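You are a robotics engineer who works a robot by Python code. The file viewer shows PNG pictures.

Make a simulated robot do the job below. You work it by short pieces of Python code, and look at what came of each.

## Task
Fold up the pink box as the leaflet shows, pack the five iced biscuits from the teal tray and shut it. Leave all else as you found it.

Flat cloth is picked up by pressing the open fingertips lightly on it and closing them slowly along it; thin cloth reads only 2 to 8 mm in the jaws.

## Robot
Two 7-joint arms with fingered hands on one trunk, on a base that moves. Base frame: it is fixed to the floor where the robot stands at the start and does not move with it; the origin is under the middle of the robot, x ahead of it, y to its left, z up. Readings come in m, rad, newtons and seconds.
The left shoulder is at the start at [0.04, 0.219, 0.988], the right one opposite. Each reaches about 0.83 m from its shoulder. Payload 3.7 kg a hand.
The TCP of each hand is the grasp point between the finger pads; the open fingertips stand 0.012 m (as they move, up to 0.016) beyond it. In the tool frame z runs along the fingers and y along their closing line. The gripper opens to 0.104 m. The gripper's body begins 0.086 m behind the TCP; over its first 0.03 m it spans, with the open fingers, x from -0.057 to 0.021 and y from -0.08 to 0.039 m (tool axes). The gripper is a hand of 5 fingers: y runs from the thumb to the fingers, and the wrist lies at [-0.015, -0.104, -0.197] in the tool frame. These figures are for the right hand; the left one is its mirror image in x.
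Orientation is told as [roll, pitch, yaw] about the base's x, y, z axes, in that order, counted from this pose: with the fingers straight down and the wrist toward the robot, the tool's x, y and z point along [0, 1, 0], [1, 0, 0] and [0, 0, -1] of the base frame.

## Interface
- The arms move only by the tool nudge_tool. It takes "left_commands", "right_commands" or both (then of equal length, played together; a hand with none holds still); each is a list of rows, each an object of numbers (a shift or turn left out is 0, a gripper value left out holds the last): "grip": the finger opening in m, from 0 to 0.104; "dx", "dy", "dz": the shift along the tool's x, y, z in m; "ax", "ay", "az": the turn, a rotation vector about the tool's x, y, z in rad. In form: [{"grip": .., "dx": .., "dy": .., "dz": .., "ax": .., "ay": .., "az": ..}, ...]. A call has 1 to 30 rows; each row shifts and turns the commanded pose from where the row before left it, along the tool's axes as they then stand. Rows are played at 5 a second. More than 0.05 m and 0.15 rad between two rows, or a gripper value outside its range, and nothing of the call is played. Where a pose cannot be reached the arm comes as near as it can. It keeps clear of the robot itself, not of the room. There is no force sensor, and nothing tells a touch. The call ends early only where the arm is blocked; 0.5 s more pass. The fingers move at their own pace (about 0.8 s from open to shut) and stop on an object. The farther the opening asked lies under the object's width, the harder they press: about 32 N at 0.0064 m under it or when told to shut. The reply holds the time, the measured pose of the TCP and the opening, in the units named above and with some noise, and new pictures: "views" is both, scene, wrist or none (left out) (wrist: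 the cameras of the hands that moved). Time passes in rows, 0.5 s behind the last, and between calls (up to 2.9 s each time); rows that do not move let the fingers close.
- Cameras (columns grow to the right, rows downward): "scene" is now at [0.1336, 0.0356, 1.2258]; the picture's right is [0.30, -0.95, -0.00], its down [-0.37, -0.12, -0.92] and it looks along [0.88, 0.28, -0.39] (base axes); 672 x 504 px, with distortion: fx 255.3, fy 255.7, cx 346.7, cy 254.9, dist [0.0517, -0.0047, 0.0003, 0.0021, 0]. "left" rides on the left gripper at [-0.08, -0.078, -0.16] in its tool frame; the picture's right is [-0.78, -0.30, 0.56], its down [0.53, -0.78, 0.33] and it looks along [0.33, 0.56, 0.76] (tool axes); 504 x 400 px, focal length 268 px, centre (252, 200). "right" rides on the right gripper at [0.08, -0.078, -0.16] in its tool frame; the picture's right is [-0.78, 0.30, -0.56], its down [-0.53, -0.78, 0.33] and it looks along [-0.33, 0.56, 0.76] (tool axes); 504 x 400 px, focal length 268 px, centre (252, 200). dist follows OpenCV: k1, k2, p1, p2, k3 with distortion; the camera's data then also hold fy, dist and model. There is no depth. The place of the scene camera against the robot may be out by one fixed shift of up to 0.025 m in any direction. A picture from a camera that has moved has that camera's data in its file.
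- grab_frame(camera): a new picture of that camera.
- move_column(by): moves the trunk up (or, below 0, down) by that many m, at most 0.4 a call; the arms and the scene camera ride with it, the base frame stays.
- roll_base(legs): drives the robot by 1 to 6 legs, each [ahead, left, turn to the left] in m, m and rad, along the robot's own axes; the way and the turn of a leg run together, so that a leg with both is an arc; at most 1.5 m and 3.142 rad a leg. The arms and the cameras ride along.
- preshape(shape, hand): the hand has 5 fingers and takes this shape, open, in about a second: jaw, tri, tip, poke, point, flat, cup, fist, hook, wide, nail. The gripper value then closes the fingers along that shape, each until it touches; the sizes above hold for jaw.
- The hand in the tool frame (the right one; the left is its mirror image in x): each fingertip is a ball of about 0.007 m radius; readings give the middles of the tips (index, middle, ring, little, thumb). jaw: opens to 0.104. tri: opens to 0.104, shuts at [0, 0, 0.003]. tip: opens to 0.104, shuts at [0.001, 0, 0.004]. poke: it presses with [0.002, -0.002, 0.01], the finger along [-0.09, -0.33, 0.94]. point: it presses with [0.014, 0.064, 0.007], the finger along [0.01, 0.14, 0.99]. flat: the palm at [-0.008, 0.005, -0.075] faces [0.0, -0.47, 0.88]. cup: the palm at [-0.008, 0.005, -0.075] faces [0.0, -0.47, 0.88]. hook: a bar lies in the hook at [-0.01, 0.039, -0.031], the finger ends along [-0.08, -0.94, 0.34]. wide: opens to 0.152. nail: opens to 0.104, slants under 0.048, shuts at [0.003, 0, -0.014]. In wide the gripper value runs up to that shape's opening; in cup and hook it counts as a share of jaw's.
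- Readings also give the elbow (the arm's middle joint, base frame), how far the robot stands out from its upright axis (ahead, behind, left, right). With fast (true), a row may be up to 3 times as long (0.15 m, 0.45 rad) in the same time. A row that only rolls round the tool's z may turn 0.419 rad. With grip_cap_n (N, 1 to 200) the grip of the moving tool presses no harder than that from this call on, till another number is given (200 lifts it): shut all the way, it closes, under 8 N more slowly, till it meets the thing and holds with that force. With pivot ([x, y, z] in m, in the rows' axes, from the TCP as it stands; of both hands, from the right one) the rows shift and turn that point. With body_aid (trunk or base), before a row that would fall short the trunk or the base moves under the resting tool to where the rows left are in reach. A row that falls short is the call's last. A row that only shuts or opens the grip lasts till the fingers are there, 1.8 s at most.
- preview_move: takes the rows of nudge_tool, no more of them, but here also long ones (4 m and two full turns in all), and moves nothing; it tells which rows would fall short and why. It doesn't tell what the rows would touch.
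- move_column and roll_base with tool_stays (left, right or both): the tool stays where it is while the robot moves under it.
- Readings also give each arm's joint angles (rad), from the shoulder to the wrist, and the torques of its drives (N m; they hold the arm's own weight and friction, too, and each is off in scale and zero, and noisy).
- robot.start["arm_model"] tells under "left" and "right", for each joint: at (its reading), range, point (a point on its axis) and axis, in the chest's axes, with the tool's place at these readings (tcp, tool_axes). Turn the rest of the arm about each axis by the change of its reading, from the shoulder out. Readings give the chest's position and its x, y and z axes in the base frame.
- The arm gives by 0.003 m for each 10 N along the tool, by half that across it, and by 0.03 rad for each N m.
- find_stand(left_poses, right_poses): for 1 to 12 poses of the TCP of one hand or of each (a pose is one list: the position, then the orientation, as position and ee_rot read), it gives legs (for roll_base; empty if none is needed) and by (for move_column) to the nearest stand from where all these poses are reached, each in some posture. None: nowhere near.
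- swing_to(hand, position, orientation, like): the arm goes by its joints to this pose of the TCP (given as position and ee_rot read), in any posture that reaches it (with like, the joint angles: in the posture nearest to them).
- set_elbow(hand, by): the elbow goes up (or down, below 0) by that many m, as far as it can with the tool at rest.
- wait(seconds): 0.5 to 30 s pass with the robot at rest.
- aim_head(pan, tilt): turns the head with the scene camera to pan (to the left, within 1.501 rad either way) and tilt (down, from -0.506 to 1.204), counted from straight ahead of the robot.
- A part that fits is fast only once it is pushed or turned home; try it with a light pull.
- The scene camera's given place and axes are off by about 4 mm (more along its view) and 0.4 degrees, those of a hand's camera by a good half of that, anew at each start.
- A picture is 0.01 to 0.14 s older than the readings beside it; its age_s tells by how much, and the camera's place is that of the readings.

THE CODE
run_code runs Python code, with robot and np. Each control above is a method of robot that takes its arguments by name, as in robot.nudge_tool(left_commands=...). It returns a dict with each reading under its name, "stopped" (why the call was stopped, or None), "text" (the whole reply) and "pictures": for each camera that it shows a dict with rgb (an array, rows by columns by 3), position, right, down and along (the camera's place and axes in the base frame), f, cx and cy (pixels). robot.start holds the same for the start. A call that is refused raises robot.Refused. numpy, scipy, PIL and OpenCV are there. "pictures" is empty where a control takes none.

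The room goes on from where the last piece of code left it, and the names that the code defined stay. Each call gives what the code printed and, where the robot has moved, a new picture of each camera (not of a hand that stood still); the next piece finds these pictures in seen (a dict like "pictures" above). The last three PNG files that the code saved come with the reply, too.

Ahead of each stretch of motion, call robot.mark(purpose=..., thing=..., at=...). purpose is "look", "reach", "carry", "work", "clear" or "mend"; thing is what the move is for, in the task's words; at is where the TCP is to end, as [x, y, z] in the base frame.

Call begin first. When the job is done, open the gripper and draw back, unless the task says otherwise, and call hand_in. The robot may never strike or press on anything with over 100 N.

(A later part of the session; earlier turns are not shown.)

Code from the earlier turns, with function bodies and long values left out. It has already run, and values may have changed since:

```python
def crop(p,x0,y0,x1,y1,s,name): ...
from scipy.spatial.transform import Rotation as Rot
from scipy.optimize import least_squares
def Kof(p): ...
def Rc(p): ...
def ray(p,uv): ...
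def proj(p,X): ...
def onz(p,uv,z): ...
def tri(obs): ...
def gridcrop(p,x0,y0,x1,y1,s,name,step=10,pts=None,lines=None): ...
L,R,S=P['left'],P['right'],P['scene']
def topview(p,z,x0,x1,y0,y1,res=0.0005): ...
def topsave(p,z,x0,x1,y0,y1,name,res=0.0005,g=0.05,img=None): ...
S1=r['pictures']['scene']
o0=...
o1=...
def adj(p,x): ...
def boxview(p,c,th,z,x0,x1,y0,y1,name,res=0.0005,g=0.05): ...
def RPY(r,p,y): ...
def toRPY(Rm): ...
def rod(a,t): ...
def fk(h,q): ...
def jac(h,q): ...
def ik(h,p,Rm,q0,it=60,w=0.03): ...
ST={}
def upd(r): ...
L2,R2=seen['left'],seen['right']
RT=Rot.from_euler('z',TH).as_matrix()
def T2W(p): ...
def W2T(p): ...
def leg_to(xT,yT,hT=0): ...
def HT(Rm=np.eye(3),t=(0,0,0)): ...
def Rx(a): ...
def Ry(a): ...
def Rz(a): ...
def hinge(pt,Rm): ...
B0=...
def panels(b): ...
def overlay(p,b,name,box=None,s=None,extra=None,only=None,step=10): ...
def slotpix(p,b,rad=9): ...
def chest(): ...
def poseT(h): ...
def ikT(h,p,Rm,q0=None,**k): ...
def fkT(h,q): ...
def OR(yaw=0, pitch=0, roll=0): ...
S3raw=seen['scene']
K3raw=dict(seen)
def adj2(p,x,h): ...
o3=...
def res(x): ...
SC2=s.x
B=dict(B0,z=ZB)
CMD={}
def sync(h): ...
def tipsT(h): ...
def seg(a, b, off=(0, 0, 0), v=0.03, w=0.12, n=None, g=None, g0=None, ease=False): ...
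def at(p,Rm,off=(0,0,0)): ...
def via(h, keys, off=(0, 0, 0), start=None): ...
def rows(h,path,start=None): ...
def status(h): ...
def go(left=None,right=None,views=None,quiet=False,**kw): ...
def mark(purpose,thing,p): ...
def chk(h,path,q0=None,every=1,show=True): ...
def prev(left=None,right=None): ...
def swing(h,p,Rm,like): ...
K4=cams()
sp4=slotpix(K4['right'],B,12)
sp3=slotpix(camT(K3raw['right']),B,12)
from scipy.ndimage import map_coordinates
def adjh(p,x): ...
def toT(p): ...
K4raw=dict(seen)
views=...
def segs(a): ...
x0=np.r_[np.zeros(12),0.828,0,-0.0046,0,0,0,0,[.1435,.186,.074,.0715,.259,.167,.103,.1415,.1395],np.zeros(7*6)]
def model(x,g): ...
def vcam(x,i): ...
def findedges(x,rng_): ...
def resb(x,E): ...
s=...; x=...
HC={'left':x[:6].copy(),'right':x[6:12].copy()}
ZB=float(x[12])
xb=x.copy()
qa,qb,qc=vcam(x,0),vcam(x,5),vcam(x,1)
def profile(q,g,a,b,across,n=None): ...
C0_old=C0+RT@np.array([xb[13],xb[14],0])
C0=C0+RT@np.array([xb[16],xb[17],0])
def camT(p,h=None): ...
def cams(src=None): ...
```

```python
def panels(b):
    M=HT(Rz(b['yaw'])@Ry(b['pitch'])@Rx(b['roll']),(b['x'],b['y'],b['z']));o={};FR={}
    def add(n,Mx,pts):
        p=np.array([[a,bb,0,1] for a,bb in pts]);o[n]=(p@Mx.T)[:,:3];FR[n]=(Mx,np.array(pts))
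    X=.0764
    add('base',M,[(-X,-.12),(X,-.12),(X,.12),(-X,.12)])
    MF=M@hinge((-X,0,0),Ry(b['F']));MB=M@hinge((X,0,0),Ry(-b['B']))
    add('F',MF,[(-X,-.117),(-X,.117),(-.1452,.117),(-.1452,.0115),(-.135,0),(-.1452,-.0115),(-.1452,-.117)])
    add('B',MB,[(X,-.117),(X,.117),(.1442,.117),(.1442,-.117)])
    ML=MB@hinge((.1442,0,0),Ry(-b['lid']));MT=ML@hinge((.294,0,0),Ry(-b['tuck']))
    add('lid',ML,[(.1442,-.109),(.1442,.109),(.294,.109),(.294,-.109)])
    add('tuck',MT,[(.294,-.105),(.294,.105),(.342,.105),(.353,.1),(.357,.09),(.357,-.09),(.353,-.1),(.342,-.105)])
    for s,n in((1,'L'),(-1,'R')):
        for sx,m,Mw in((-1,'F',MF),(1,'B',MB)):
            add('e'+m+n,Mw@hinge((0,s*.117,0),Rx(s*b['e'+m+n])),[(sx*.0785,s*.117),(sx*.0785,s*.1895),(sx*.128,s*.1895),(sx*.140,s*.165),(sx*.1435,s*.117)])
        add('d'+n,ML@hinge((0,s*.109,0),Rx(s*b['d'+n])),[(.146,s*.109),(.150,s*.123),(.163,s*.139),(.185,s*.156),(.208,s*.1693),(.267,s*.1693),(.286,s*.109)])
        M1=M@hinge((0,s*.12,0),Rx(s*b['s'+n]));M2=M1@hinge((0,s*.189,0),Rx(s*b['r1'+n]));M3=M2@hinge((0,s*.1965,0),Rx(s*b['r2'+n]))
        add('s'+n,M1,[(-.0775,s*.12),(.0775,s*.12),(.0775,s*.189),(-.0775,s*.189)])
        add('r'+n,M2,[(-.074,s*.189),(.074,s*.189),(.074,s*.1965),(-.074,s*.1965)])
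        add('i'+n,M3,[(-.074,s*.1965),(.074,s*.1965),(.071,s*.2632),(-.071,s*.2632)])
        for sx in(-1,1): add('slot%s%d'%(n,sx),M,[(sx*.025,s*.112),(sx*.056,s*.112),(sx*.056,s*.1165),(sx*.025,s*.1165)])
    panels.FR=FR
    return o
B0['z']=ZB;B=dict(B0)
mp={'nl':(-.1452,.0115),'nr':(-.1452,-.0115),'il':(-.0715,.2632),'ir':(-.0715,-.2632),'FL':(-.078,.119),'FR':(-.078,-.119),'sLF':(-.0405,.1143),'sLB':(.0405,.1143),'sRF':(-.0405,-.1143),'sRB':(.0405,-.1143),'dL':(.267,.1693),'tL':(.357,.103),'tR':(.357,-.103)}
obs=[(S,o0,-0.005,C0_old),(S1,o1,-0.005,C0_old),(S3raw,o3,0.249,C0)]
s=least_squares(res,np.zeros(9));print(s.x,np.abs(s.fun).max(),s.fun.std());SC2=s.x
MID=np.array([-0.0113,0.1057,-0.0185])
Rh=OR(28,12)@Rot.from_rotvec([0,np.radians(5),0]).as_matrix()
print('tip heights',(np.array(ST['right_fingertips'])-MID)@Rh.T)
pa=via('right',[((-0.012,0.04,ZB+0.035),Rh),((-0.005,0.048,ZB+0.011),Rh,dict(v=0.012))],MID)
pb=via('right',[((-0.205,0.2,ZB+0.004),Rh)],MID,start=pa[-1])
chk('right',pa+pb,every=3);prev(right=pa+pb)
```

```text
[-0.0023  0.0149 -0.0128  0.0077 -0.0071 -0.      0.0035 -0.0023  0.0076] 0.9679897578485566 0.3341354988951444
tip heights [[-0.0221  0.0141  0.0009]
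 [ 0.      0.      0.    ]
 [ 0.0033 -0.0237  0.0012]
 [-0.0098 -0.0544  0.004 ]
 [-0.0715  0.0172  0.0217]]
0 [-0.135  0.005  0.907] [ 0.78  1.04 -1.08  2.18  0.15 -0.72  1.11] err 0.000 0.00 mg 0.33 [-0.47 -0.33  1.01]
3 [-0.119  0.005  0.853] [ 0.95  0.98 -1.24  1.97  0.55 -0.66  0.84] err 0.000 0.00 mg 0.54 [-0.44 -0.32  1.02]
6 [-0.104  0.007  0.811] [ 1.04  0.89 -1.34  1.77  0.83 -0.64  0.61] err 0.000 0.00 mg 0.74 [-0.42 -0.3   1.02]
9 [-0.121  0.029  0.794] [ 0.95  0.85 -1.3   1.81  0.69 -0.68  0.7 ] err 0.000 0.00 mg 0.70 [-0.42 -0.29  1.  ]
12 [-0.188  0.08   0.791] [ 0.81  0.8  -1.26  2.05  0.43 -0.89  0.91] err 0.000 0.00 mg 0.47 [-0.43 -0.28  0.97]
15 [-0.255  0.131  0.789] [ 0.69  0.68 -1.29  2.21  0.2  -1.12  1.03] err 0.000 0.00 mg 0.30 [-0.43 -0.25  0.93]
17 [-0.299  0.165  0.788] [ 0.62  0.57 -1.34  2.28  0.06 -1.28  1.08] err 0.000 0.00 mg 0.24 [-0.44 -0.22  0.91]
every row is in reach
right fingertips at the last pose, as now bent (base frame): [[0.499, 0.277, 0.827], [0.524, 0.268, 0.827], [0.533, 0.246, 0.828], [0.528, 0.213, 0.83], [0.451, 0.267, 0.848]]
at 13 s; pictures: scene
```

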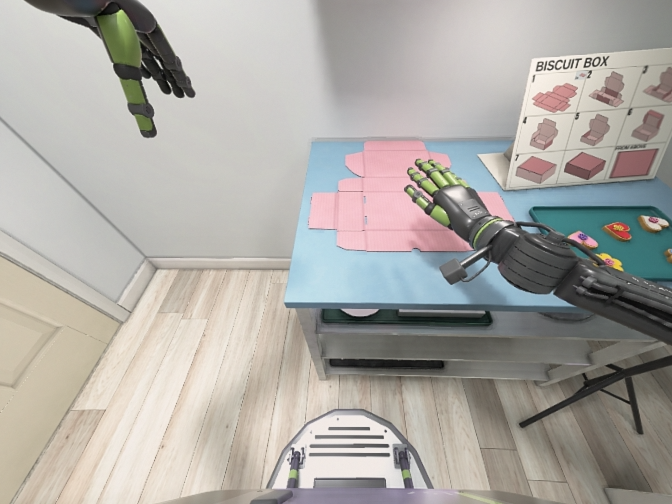

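```python
mark('reach','pink box',at((-0.005,0.048,ZB+0.005),Rh,MID)[0])
go(right=pa)
go(right=via('right',[((-0.005,0.048,ZB+0.004),Rh,dict(v=0.004))],MID))
print(tipsT('right'))
```

```text
t 15.1 chest z 1.1277
right p [-0.0988  0.0113  0.794 ] err [ 0.3495 -1.1796 -0.5768] rot [-0.1  0.1 -0.1] grip 0.0 
  q [1.042, 0.86, -1.389, 1.735, 0.792, -0.607, 0.648] tq [13.82, 2.73, 9.37, 2.9, -0.42, 0.92, -0.25] 
  tips [[0.0108, 0.0929, -0.0196], [-0.0113, 0.1057, -0.0185], [-0.0334, 0.0979, -0.0233], [-0.0538, 0.071, -0.0307], [0.0401, 0.0564, -0.0468]]
t 16.6 chest z 1.1277
right p [-0.0994  0.0137  0.7874] err [-0.3114  1.147  -0.1768] rot [ 0.3 -0.3  0.1] grip 0.0 
  q [1.025, 0.855, -1.386, 1.724, 0.771, -0.592, 0.654] tq [13.07, 2.23, 8.61, 2.53, -0.26, 0.56, -0.27] 
  tips [[0.013, 0.0947, -0.0232], [-0.0101, 0.107, -0.0191], [-0.0334, 0.0979, -0.0233], [-0.0556, 0.0732, -0.0322], [0.0401, 0.0564, -0.0468]]
[[-0.0275  0.0643  0.8314]
 [-0.0051  0.0506  0.828 ]
 [-0.0023  0.0254  0.8282]
 [-0.0141 -0.0068  0.8296]
 [-0.0771  0.0661  0.8485]]
at 17 s; pictures: scene, right
```

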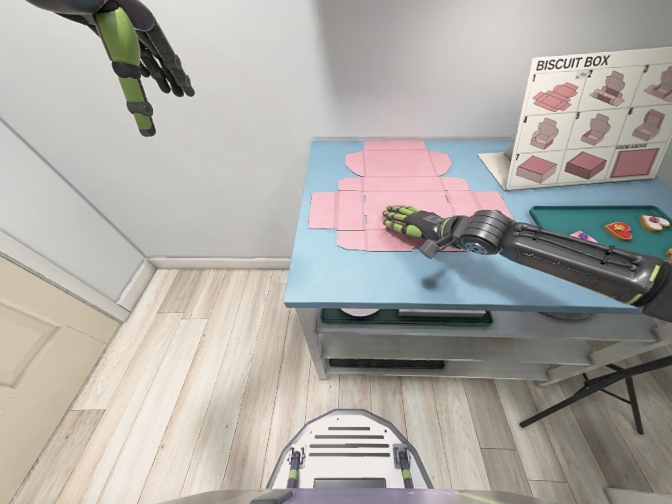

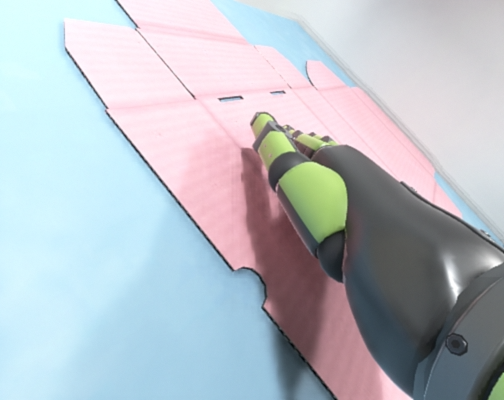

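```python
mark('carry','pink box',at((-0.205,0.2,ZB+0.001),Rh,MID)[0])
go(right=via('right',[((-0.005,0.048,ZB+0.001),Rh,dict(n=1)),((-0.013,0.054,ZB+0.001),Rh,dict(n=1)),((-0.065,0.0936,ZB+0.001),Rh,dict(v=0.018))],MID),views='both')
print(tipsT('right'))
```

```text
t 18.3 chest z 1.1302
right p [-0.1567  0.0593  0.7858] err [2.476  1.2125 1.2232] rot [ 0.2 -0.9 -0.3] grip 0.0 
  q [0.895, 0.834, -1.333, 1.948, 0.473, -0.763, 0.902] tq [10.14, 1.82, 5.78, 3.31, 0.31, 0.39, -0.38] 
  tips [[0.013, 0.0947, -0.0232], [-0.0109, 0.1062, -0.0203], [-0.0334, 0.0979, -0.0233], [-0.0541, 0.0716, -0.0315], [0.0401, 0.0564, -0.0468]]
[[-0.0848  0.1095  0.8305]
 [-0.063   0.0944  0.8283]
 [-0.0598  0.0704  0.8276]
 [-0.0739  0.039   0.828 ]
 [-0.1346  0.1117  0.8471]]
at 18 s; pictures: scene, right
```

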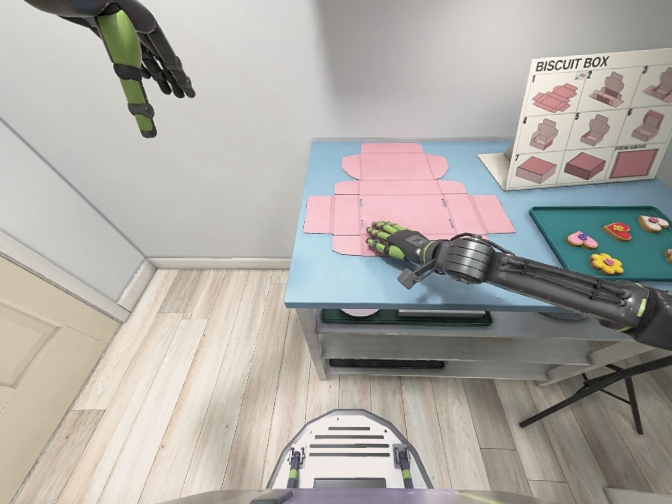

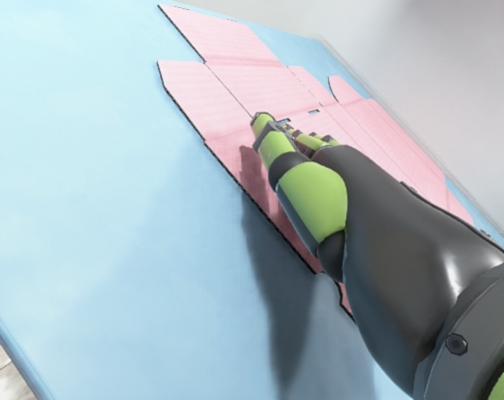

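```python
K=cams();B.update(x=-0.06,y=0.0456)
overlay(K['scene'],B,'a.png');overlay(K['right'],B,'b.png',box=(0,0,504,400),s=2)
```

```text
at 18 s; pictures: a.png, b.png
```

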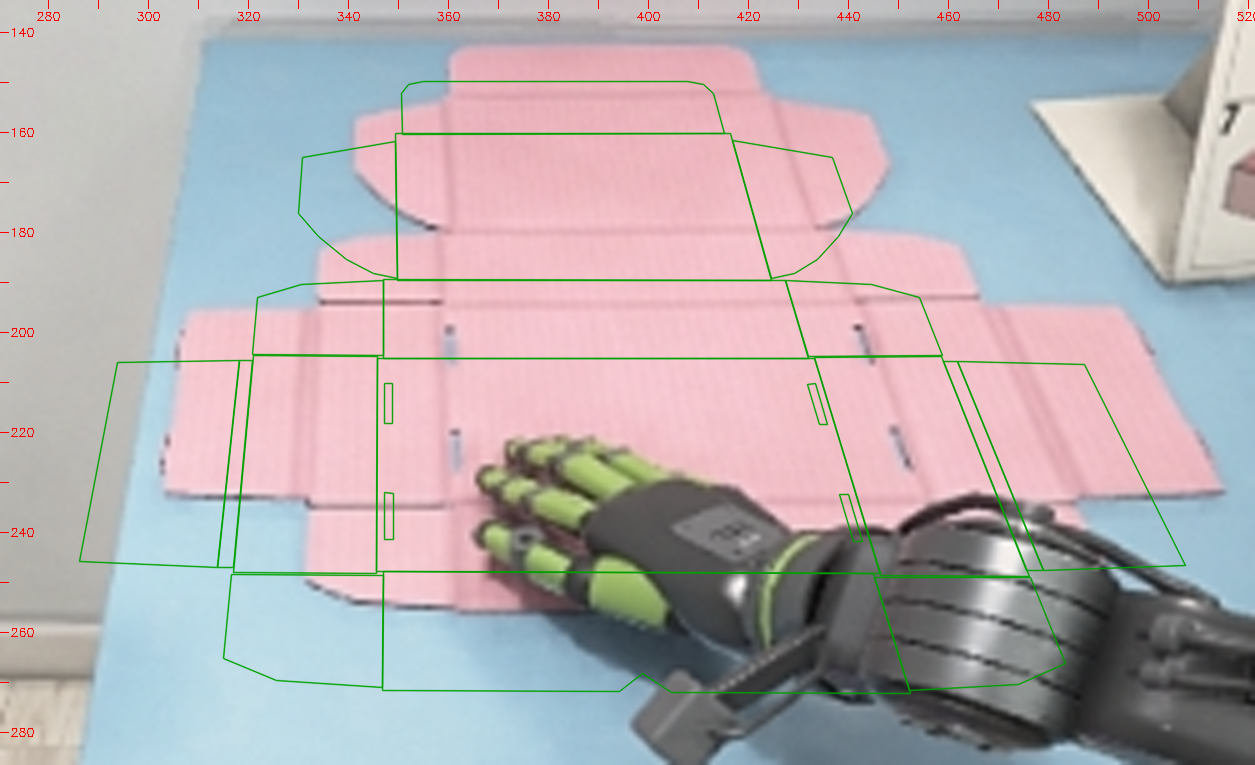

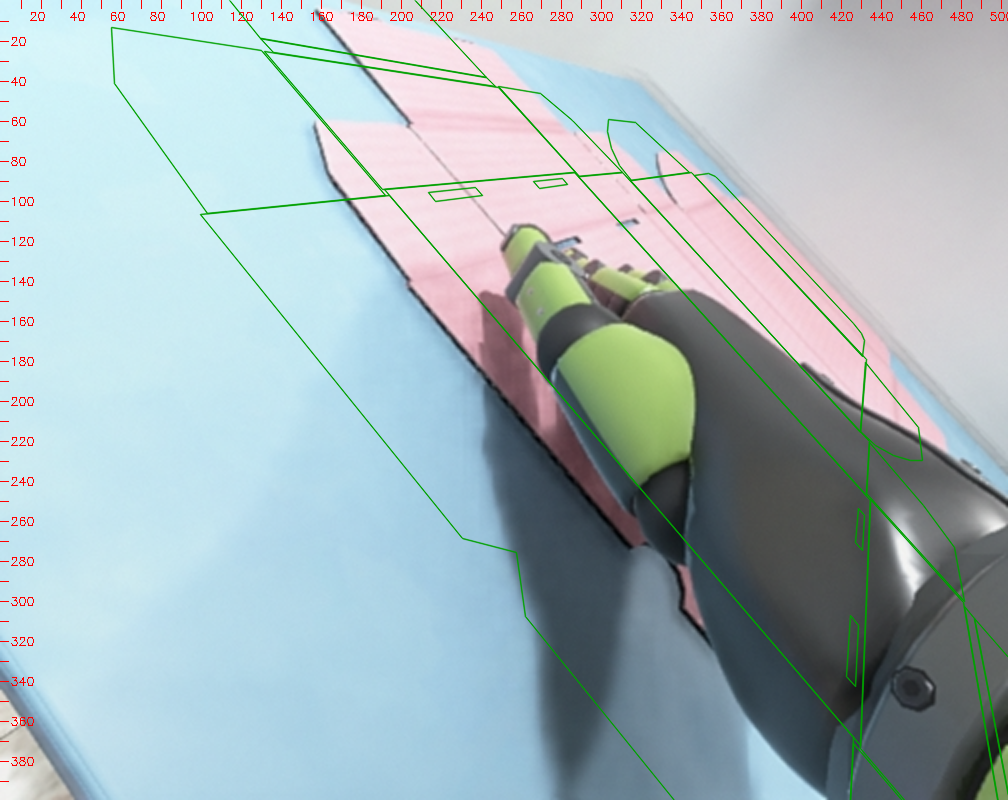

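```python
def fitflat(K,b,keys=('scene',),rg=(8,5,3),free=('x','y','yaw'),use=None):
    b=dict(b);A=[.1452,.1895,.0733,.0711,.2632,.1693,.105,.143,.1406]
    Pm=[];N=[]
    for a,bb,n in segs(A):
        if use and not use(a):continue
        for t in np.linspace(0,1,6):Pm.append([*(np.array(a)*(1-t)+np.array(bb)*t),0]);N.append([*n,0])
    Pm=np.array(Pm);N=np.array(N,float)
    def W(v): 
        d=dict(b,**dict(zip(free,v)));return Pm@Rz(d['yaw']).T+[d['x'],d['y'],d['z']],N@Rz(d['yaw']).T
    v=np.array([b[k] for k in free],float)
    for r_ in rg:
        E=[];Pw,Nw=W(v)
        for k in keys:
            q=K[k];uv=proj(q,Pw);im=q['rgb'].astype(float);Hh,Ww=im.shape[:2]
            for j in range(len(Pw)):
                if not(8<uv[j,0]<Ww-8 and 8<uv[j,1]<Hh-8):continue
                tg=proj(q,Pw[j]+0.002*np.cross(Nw[j],[0,0,1]))[0]-uv[j];n=np.array([-tg[1],tg[0]])/np.linalg.norm(tg)
                if n@(proj(q,Pw[j]+0.002*Nw[j])[0]-uv[j])<0:n=-n
                ts=np.arange(-r_,r_+.01,.25);pp=uv[j]+ts[:,None]*n
                Rr,Gg=[map_coordinates(im[...,ch],[pp[:,1],pp[:,0]],order=1,mode='nearest') for ch in(0,1)]
                if not(Rr[0]-Gg[0]>12 and Gg[-1]-Rr[-1]>12 and Gg[-1]>110):continue
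                lev=(Rr[0]+max(Rr.min(),Rr[0]-130))/2;kk=np.argmax(Rr<lev)
                if kk:E.append((k,j,uv[j]+(ts[kk-1]+.25*(Rr[kk-1]-lev)/(Rr[kk-1]-Rr[kk]))*n,n))
        f=lambda v:np.array([(proj(K[k],W(v)[0][j])[0]-u)@n for k,j,u,n in E])
        s=least_squares(f,v,loss='soft_l1',f_scale=0.5,x_scale=[1 if k=='yaw' else 0.002 for k in free]);v=s.x
    print('fit',dict(zip(free,v.round(4))),len(E),s.fun.std().round(2));b.update(zip(free,map(float,v)));return b
B=fitflat(K,dict(B,x=-0.012,y=0.012))
mark('mend','pink box',at((-0.25,0.234,ZB-0.004),Rh,MID)[0])
go(right=via('right',[((-0.065,0.0936,ZB-0.004),Rh,dict(n=2)),((-0.069,0.0966,ZB-0.004),Rh,dict(n=1)),((-0.095,0.116,ZB-0.004),Rh,dict(v=0.01))],MID),views='both')
print(tipsT('right'))
```

```text
fit {'x': np.float64(-0.0135), 'y': np.float64(0.0101), 'yaw': np.float64(0.3175)} 94 0.15
t 20.2 chest z 1.1302
right p [-0.1845  0.0795  0.785 ] err [ 4.6042 -1.0087  5.4232] rot [ 0.6 -1.8 -0.5] grip 0.0 
  q [0.82, 0.806, -1.312, 2.04, 0.337, -0.848, 0.986] tq [5.68, 1.61, 2.65, 2.92, 1.15, 0.01, -0.36] 
  tips [[0.0125, 0.0965, -0.0247], [-0.0109, 0.1061, -0.0191], [-0.0331, 0.0969, -0.0232], [-0.055, 0.0753, -0.0349], [0.0401, 0.0564, -0.0468]]
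[[-0.1118  0.1293  0.833 ]
 [-0.0913  0.1142  0.8281]
 [-0.0893  0.0899  0.8281]
 [-0.0995  0.0589  0.8325]
 [-0.1634  0.1314  0.847 ]]
at 20 s; pictures: scene, right
```

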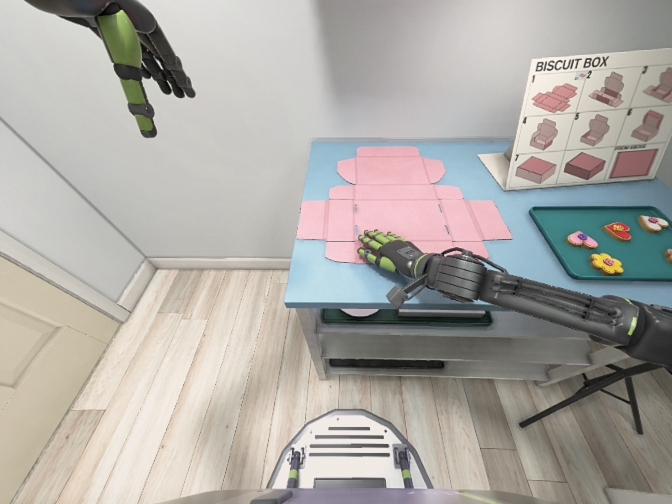

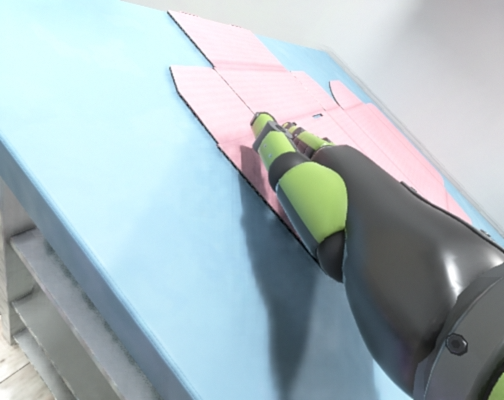

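```python
K=cams();B=fitflat(K,dict(B,x=-0.036,y=0.027));overlay(K['scene'],B,'a.png')
print(tipsT('right')-[B['x'],B['y'],0])
```

```text
fit {'x': np.float64(-0.035), 'y': np.float64(0.0252), 'yaw': np.float64(0.2464)} 92 0.15
[[-0.0768  0.1041  0.833 ]
 [-0.0563  0.089   0.8281]
 [-0.0543  0.0647  0.8281]
 [-0.0644  0.0337  0.8325]
 [-0.1283  0.1062  0.847 ]]
at 20 s; pictures: a.png
```

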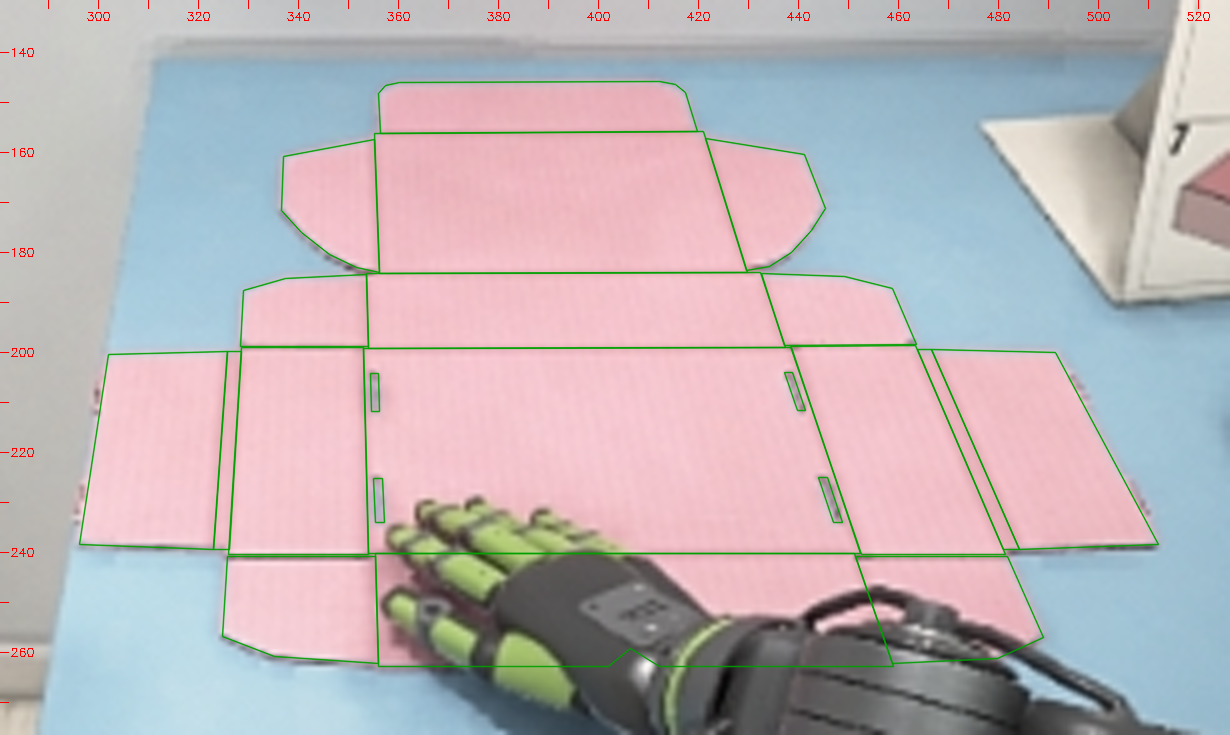

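```python
Rh2=OR(28,-4)@Rot.from_rotvec([0,np.radians(-5),0]).as_matrix()
print((np.array([[0.0117,0.0933,-0.0201],MID,[-0.0334,0.0979,-0.0233],[-0.0536,0.0731,-0.0333],[0.0401,0.0564,-0.0468]])-MID)@Rh2.T)
p1=np.array([B['x']+0.03,B['y']+0.025,0]);d=np.array([-0.2-B['x'],0.152-B['y'],0]);z=np.array([0,0,1.])
mark('mend','pink box',at(p1+z*ZB,Rh2,MID)[0])
go(right=via('right',[((-0.092,0.114,ZB+0.016),Rh,dict(n=1)),(p1+z*(ZB+0.018),Rh2),(p1+z*(ZB+0.006),Rh2,dict(n=1)),(p1+z*(ZB-0.002),Rh2,dict(n=2))],MID))
print(tipsT('right'));t0=tipsT('right')[1]
mark('carry','pink box',at(p1+d+z*ZB,Rh2,MID)[0])
go(right=via('right',[(p1+d*0.04+z*(ZB-0.002),Rh2,dict(n=1)),(p1+d*0.55+z*(ZB-0.002),Rh2,dict(v=0.018))],MID),views='both')
print(tipsT('right'),tipsT('right')[1]-t0)
```

```text
[[-0.0218  0.0145  0.0005]
 [ 0.      0.      0.    ]
 [ 0.0037 -0.0225  0.0072]
 [-0.0084 -0.0507  0.0207]
 [-0.0672  0.0251  0.0271]]
t 22.3 chest z 1.1281
right p [-0.1025  0.0107  0.811 ] err [1.3177 2.1064 2.3773] rot [ 0.4 -1.   0.1] grip 0.0 
  q [1.175, 0.73, -1.391, 1.703, 0.894, -1.037, 0.548] tq [12.32, 1.35, 7.12, 0.89, -0.13, -0.04, -0.33] 
  tips [[0.0125, 0.0965, -0.0247], [-0.011, 0.1072, -0.0222], [-0.0329, 0.0967, -0.0241], [-0.0548, 0.074, -0.0339], [0.0401, 0.0564, -0.0468]]
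[[-0.0234  0.0696  0.8295]
 [-0.0028  0.0538  0.8286]
 [-0.0017  0.0299  0.833 ]
 [-0.0113  0.001   0.8458]
 [-0.0717  0.0772  0.8511]]
t 24.2 chest z 1.1292
right p [-0.1911  0.0779  0.8116] err [ 3.4712 -0.4871  2.9773] rot [ 0.4 -1.5 -0.5] grip 0.0 
  q [1.108, 0.661, -1.428, 2.018, 0.66, -1.265, 0.894] tq [9.3, 0.46, 5.13, 2.94, 0.79, 0.37, -0.46] 
  tips [[0.0112, 0.0962, -0.0243], [-0.0101, 0.1067, -0.0198], [-0.0329, 0.0967, -0.0241], [-0.0545, 0.0761, -0.0359], [0.0401, 0.0564, -0.0468]]
[[-0.1111  0.1346  0.8305]
 [-0.0919  0.1202  0.8275]
 [-0.0903  0.0959  0.8344]
 [-0.0986  0.0686  0.849 ]
 [-0.1599  0.144   0.852 ]] [-0.0891  0.0664 -0.0011]
at 24 s; pictures: scene, right
```

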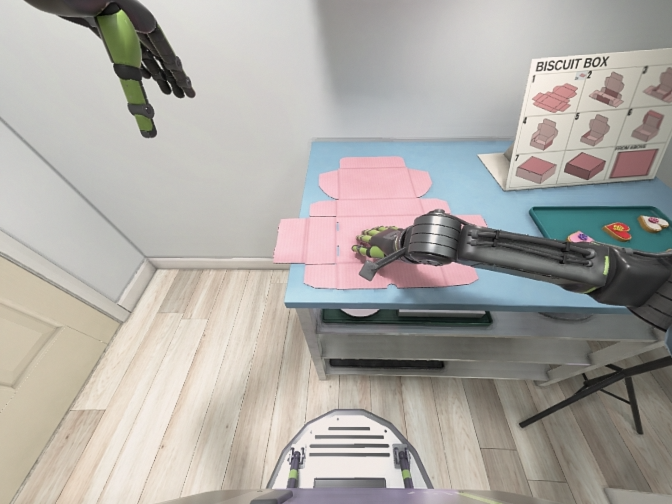

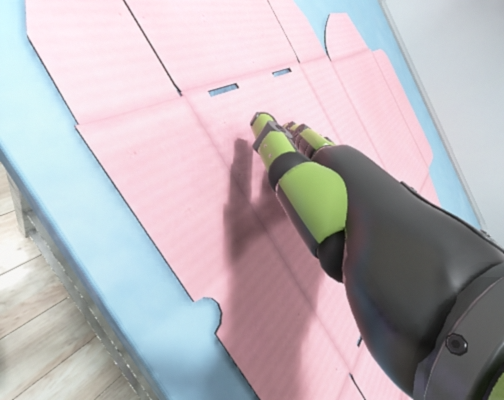

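```python
K=cams();B=fitflat(K,dict(B,x=-0.112,y=0.085,yaw=3),rg=(9,7,5,3));overlay(K['scene'],B,'a.png');overlay(K['right'],B,'b.png',box=(0,0,504,400),s=2)
print(tipsT('right')-[B['x'],B['y'],0])
```

```text
fit {'x': np.float64(-0.0998), 'y': np.float64(0.0721), 'yaw': np.float64(1.9869)} 85 0.16
[[-0.0114  0.0624  0.8305]
 [ 0.0078  0.0481  0.8275]
 [ 0.0095  0.0238  0.8344]
 [ 0.0012 -0.0035  0.849 ]
 [-0.0601  0.0719  0.852 ]]
at 24 s; pictures: a.png, b.png
```

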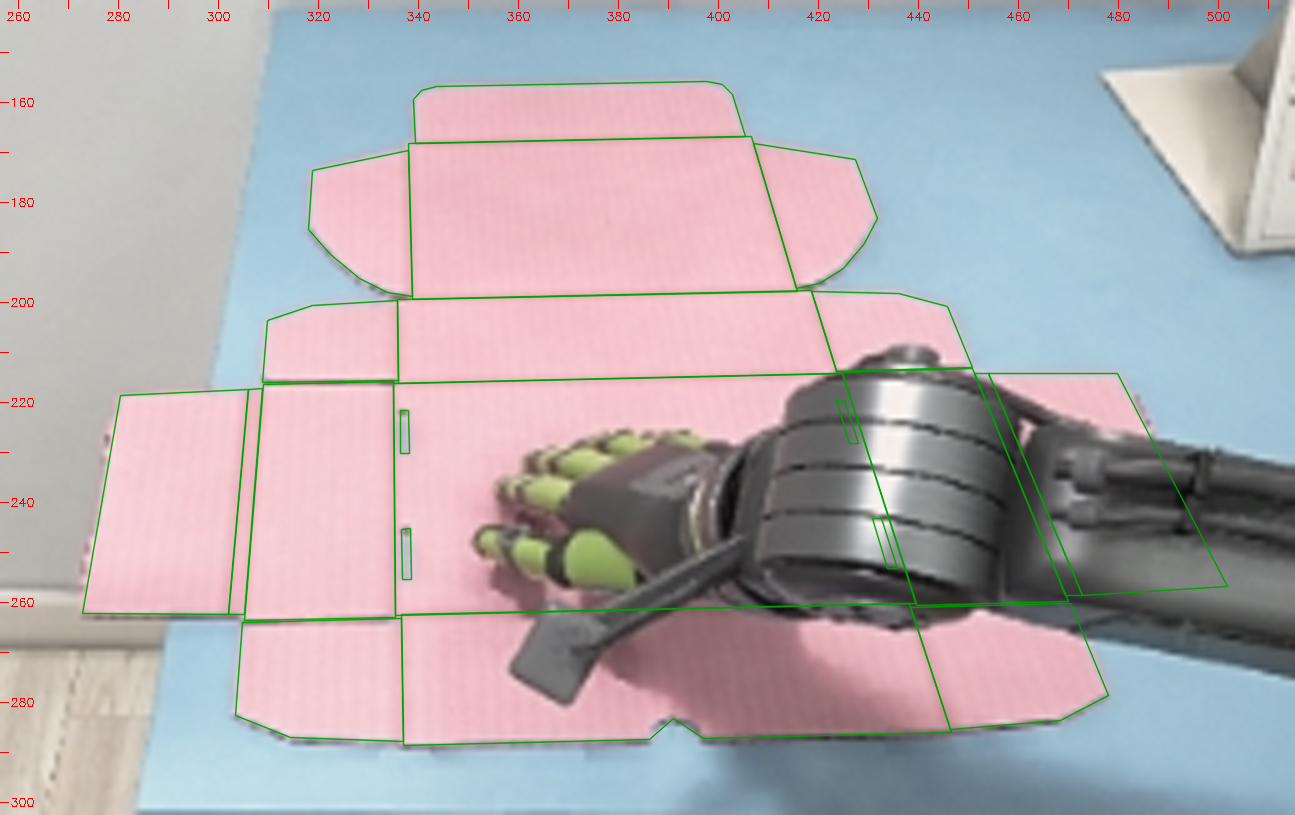

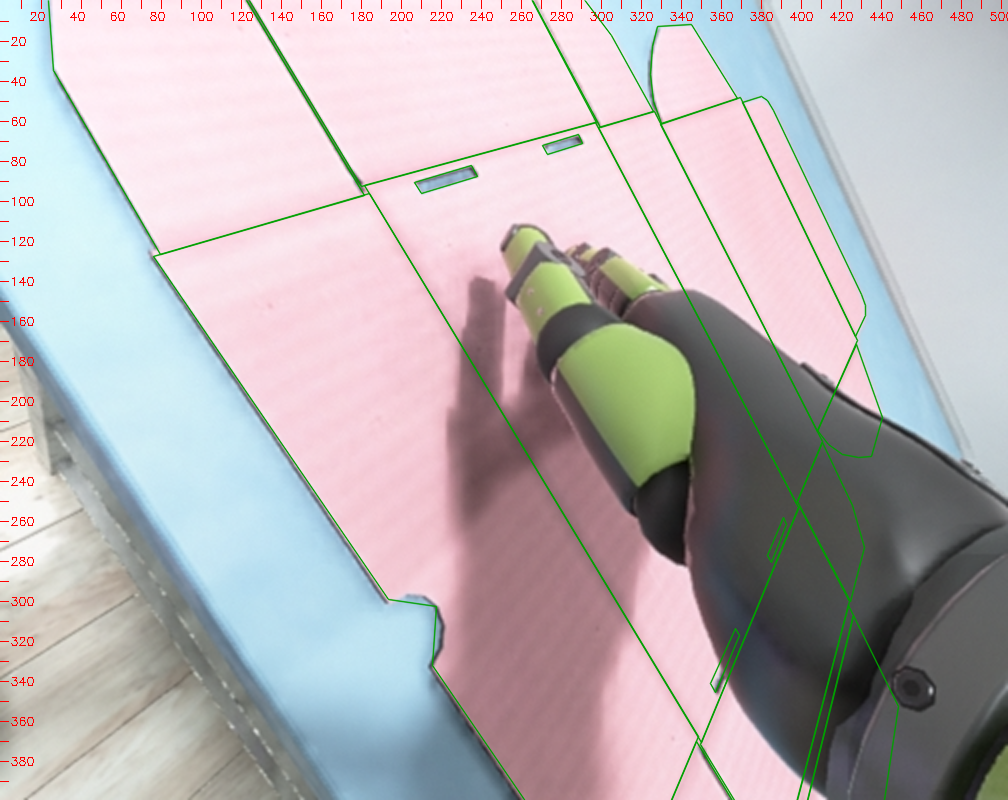

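```python
def Rcols(y,z):
    z=np.array(z,float);z/=np.linalg.norm(z);y=np.array(y,float);y-=z*(y@z);y/=np.linalg.norm(y);return np.c_[np.cross(y,z),y,z]
def BW(b,p): return np.array([b['x'],b['y'],b['z']])+np.array(p,float)@Rz(b['yaw']).T
def lidpose(b,a,r,y,psi,tilt=0):
    ar=np.radians(a);er=np.array([np.cos(ar),0,np.sin(ar)]);n=np.array([-np.sin(ar),0,np.cos(ar)]);ey=np.array([0,1,0.])
    z=np.cos(np.radians(psi))*er-np.sin(np.radians(psi))*ey
    Rm=Rcols(-n,z)@Rx(-tilt)
    return BW(b,np.array([.0764,y,0])+r*er),Rz(b['yaw'])@Rm
Bf=dict(B,x=-0.195,y=0.165,yaw=3)
p0,Rl=lidpose(Bf,0,0.155,0.152,55)
pl=via('left',[(p0+[-0.03,0.07,0.03],Rl),(p0,Rl)])
q=chk('left',pl,every=3)
for a,r,y,psi in[(15,.15,.145,62),(30,.14,.13,72),(60,.13,.115,88),(90,.13,.115,95),(120,.13,.115,105),(135,.13,.115,110)]:
    p,Rm=lidpose(Bf,a,r,y,psi);q,ep,er,mg,el=ikT('left',p,Rm,q);print(a,p,q.round(2),round(ep,3),round(mg,2),el)
prev(left=pl)
```

```text
0 [-0.145  0.405  1.124] [ 1.58  0.87 -0.91  1.78  1.25 -1.8   0.86] err 0.000 0.00 mg 0.21 [-0.39  0.61  1.14]
3 [-0.124  0.404  1.083] [ 1.7   0.96 -1.24  1.69  1.44 -1.55  1.13] err 0.000 0.00 mg 0.46 [-0.41  0.62  1.16]
6 [-0.102  0.403  1.042] [ 1.66  0.98 -1.34  1.59  1.54 -1.4   1.34] err 0.000 0.00 mg 0.61 [-0.42  0.63  1.15]
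9 [-0.081  0.402  1.002] [ 1.54  0.99 -1.35  1.5   1.64 -1.26  1.53] err 0.000 0.00 mg 0.74 [-0.42  0.63  1.13]
12 [-0.059  0.401  0.961] [ 1.38  0.98 -1.3   1.41  1.73 -1.13  1.7 ] err 0.000 0.00 mg 0.88 [-0.42  0.63  1.1 ]
15 [-0.038  0.4    0.92 ] [ 1.21  0.95 -1.22  1.33  1.82 -1.    1.86] err 0.000 0.00 mg 1.01 [-0.42  0.62  1.07]
18 [-0.016  0.4    0.88 ] [ 1.04  0.89 -1.12  1.24  1.9  -0.87  2.01] err 0.000 0.00 mg 0.96 [-0.42  0.61  1.03]
21 [0.008 0.376 0.843] [ 0.93  0.76 -1.03  1.13  1.89 -0.77  2.14] err 0.000 0.00 mg 0.87 [-0.41  0.58  0.99]
23 [0.028 0.329 0.823] [ 0.94  0.62 -1.03  1.03  1.81 -0.74  2.16] err 0.000 0.00 mg 0.84 [-0.39  0.54  0.98]
15 [0.0184 0.3214 0.8614] [ 0.83  0.63 -0.83  1.14  1.78 -0.73  1.88] 0.0 1.03 [-0.4038  0.5492  0.9604]
30 [-0.0044  0.3052  0.8926] [ 0.73  0.61 -0.65  1.23  1.75 -0.78  1.57] 0.0 1.02 [-0.4174  0.5466  0.9429]
60 [-0.0598  0.2872  0.9352] [ 0.58  0.65 -0.48  1.49  1.7  -0.76  1.09] 0.0 1.02 [-0.4503  0.5579  0.9242]
90 [-0.1247  0.2838  0.9526] [ 0.29  0.62 -0.24  1.76  1.72 -0.66  0.55] 0.0 0.75 [-0.5138  0.5526  0.8848]
120 [-0.1896  0.2804  0.9352] [-0.01  0.39  0.02  1.93  1.79 -0.73 -0.2 ] 0.0 0.58 [-0.5901  0.4937  0.8364]
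135 [-0.2165  0.279   0.9145] [-0.12  0.19  0.16  1.94  1.87 -0.88 -0.66] 0.0 0.58 [-0.6238  0.4354  0.8187]
every row is in reach
left fingertips at the last pose, as now bent (base frame): [[0.723, 0.451, 0.766], [0.714, 0.437, 0.765], [0.7, 0.426, 0.764], [0.676, 0.426, 0.767], [0.719, 0.447, 0.883]]
at 24 s; pictures: scene
```

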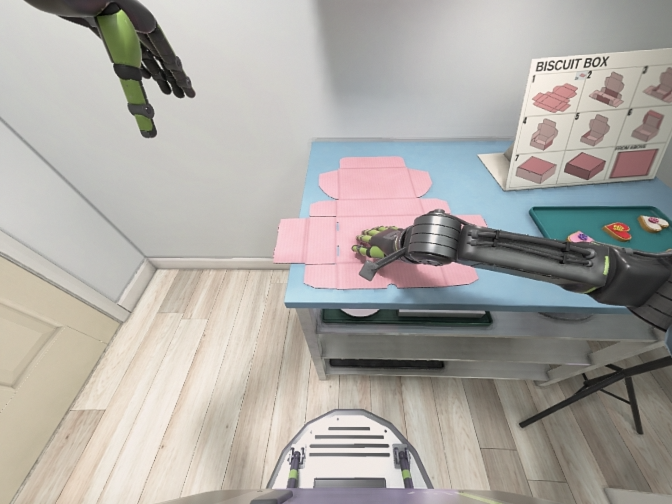

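```python
p0,Rl=lidpose(Bf,0,0.163,0.152,66)
print(ikT('left',p0,Rl,q0=[0.94,0.62,-1.03,1.03,1.81,-0.74,2.16]))
ppre=p0-Rl[:,2]*0.065+[0,0,0.012]
pl=via('left',[(ppre+[-0.01,0.02,0.035],Rl,dict(g=0.05,g0=0.104)),(ppre,Rl,dict(n=2,g=0.05))])
cur=CMD['right'][0]+CMD['right'][1]@MID
d=np.array([Bf['x']-B['x'],Bf['y']-B['y'],0])/0.745
pr=via('right',[(cur+d*0.04,Rh2,dict(n=1)),(cur+d*0.97,Rh2,dict(v=0.016)),(cur+d,Rh2,dict(n=1))],MID)
print(len(pl),len(pr));chk('right',pr,every=5)
mark('carry','pink box',pr[-1][0])
go(left=pl,right=pr,views='both')
```

```text
(array([ 0.9912,  0.4469, -0.8109,  0.6588,  1.7996, -1.068 ,  1.7831]), np.float64(1.0007415106216802e-16), np.float64(2.3168715983164677e-16), np.float64(0.6239395049489939), array([-0.3552,  0.4981,  0.9813]))
22 13
0 [-0.2    0.083  0.809] [ 1.11  0.64 -1.44  2.01  0.68 -1.28  0.89] err 0.000 0.00 mg 0.50 [-0.36 -0.24  1.01]
5 [-0.254  0.136  0.809] [ 1.12  0.5  -1.52  2.11  0.59 -1.44  1.1 ] err 0.000 0.00 mg 0.40 [-0.34 -0.2   1.01]
10 [-0.308  0.189  0.809] [ 1.2   0.29 -1.68  2.15  0.57 -1.56  1.36] err 0.000 0.00 mg 0.36 [-0.32 -0.14  1.01]
12 [-0.322  0.203  0.809] [ 1.24  0.22 -1.74  2.15  0.59 -1.57  1.45] err 0.000 0.00 mg 0.36 [-0.31 -0.11  1.03]
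t 29.8 chest z 1.1294
left p [0.0066 0.3871 0.836 ] err [-0.0167 -0.094   1.3834] rot [-0.1  0.2 -0.2] grip 0.0499 
  q [0.852, 0.564, -0.548, 0.855, 1.648, -1.21, 1.834] tq [15.27, 5.75, 3.93, 3.2, 0.84, 0.07, 0.39] 
  tips [[-0.0061, 0.0327, 0.0042], [0.0113, 0.032, 0.0044], [0.0267, 0.0315, -0.0009], [0.0421, 0.0349, -0.0126], [0.0007, -0.0326, 0.0039]]
right p [-0.3204  0.2055  0.8102] err [2.0585 2.4875 1.5773] rot [ 0.7 -1.7  0. ] grip 0.0 
  q [1.018, 0.237, -1.555, 2.171, 0.435, -1.702, 1.257] tq [9.04, -0.15, 4.37, 1.9, 0.56, 0.13, -0.37] 
  tips [[0.0123, 0.0963, -0.0239], [-0.0104, 0.1073, -0.0193], [-0.0329, 0.0967, -0.0241], [-0.0545, 0.0761, -0.0359], [0.0401, 0.0564, -0.0468]]
at 30 s; pictures: scene, right, left
```

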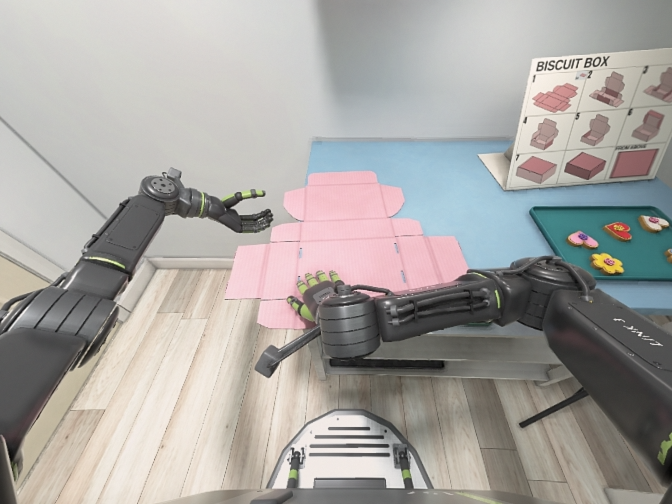

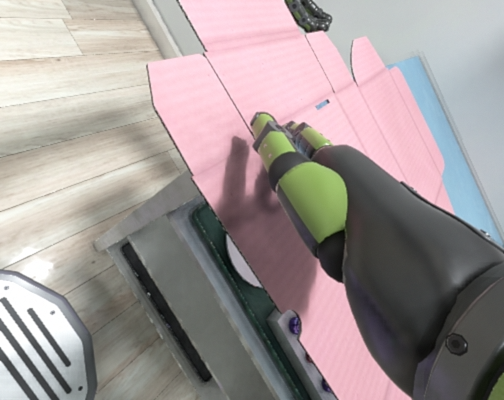

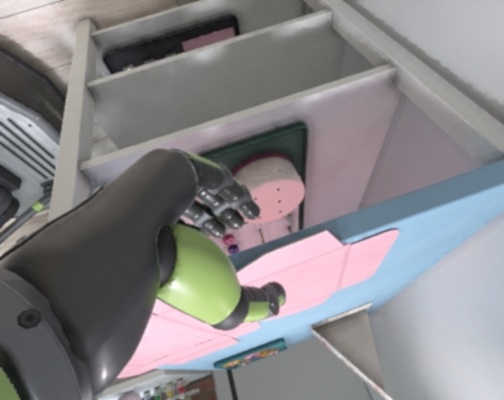

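```python
K=cams();B=fitflat(K,dict(B,x=-0.187,y=0.158,yaw=4),rg=(9,7,5,3));overlay(K['scene'],B,'a.png');overlay(K['right'],B,'b.png',box=(0,0,504,400),s=2)
edge=np.array([[x_,0.289,ZB-0.0015] for x_ in np.arange(-0.28,0.36,0.02)])
overlay(K['left'],B,'c.png',box=(100,120,480,400),s=3,extra=np.r_[edge,tipsT('left')])
print(tipsT('right')-[B['x'],B['y'],0]);print(panels(B)['dL'])
```

```text
fit {'x': np.float64(-0.1851), 'y': np.float64(0.1569), 'yaw': np.float64(4.0135)} 34 0.08
[[-0.0563  0.1068  0.8292]
 [-0.0359  0.0916  0.8263]
 [-0.0347  0.0674  0.8335]
 [-0.0428  0.0399  0.8479]
 [-0.1048  0.1148  0.851 ]]
[[-0.0471  0.2759  0.8226]
 [-0.0441  0.2901  0.8226]
 [-0.0322  0.307   0.8226]
 [-0.0115  0.3255  0.8226]
 [ 0.0105  0.3404  0.8226]
 [ 0.0694  0.3445  0.8226]
 [ 0.0926  0.2857  0.8226]]
at 30 s; pictures: a.png, b.png, c.png
```

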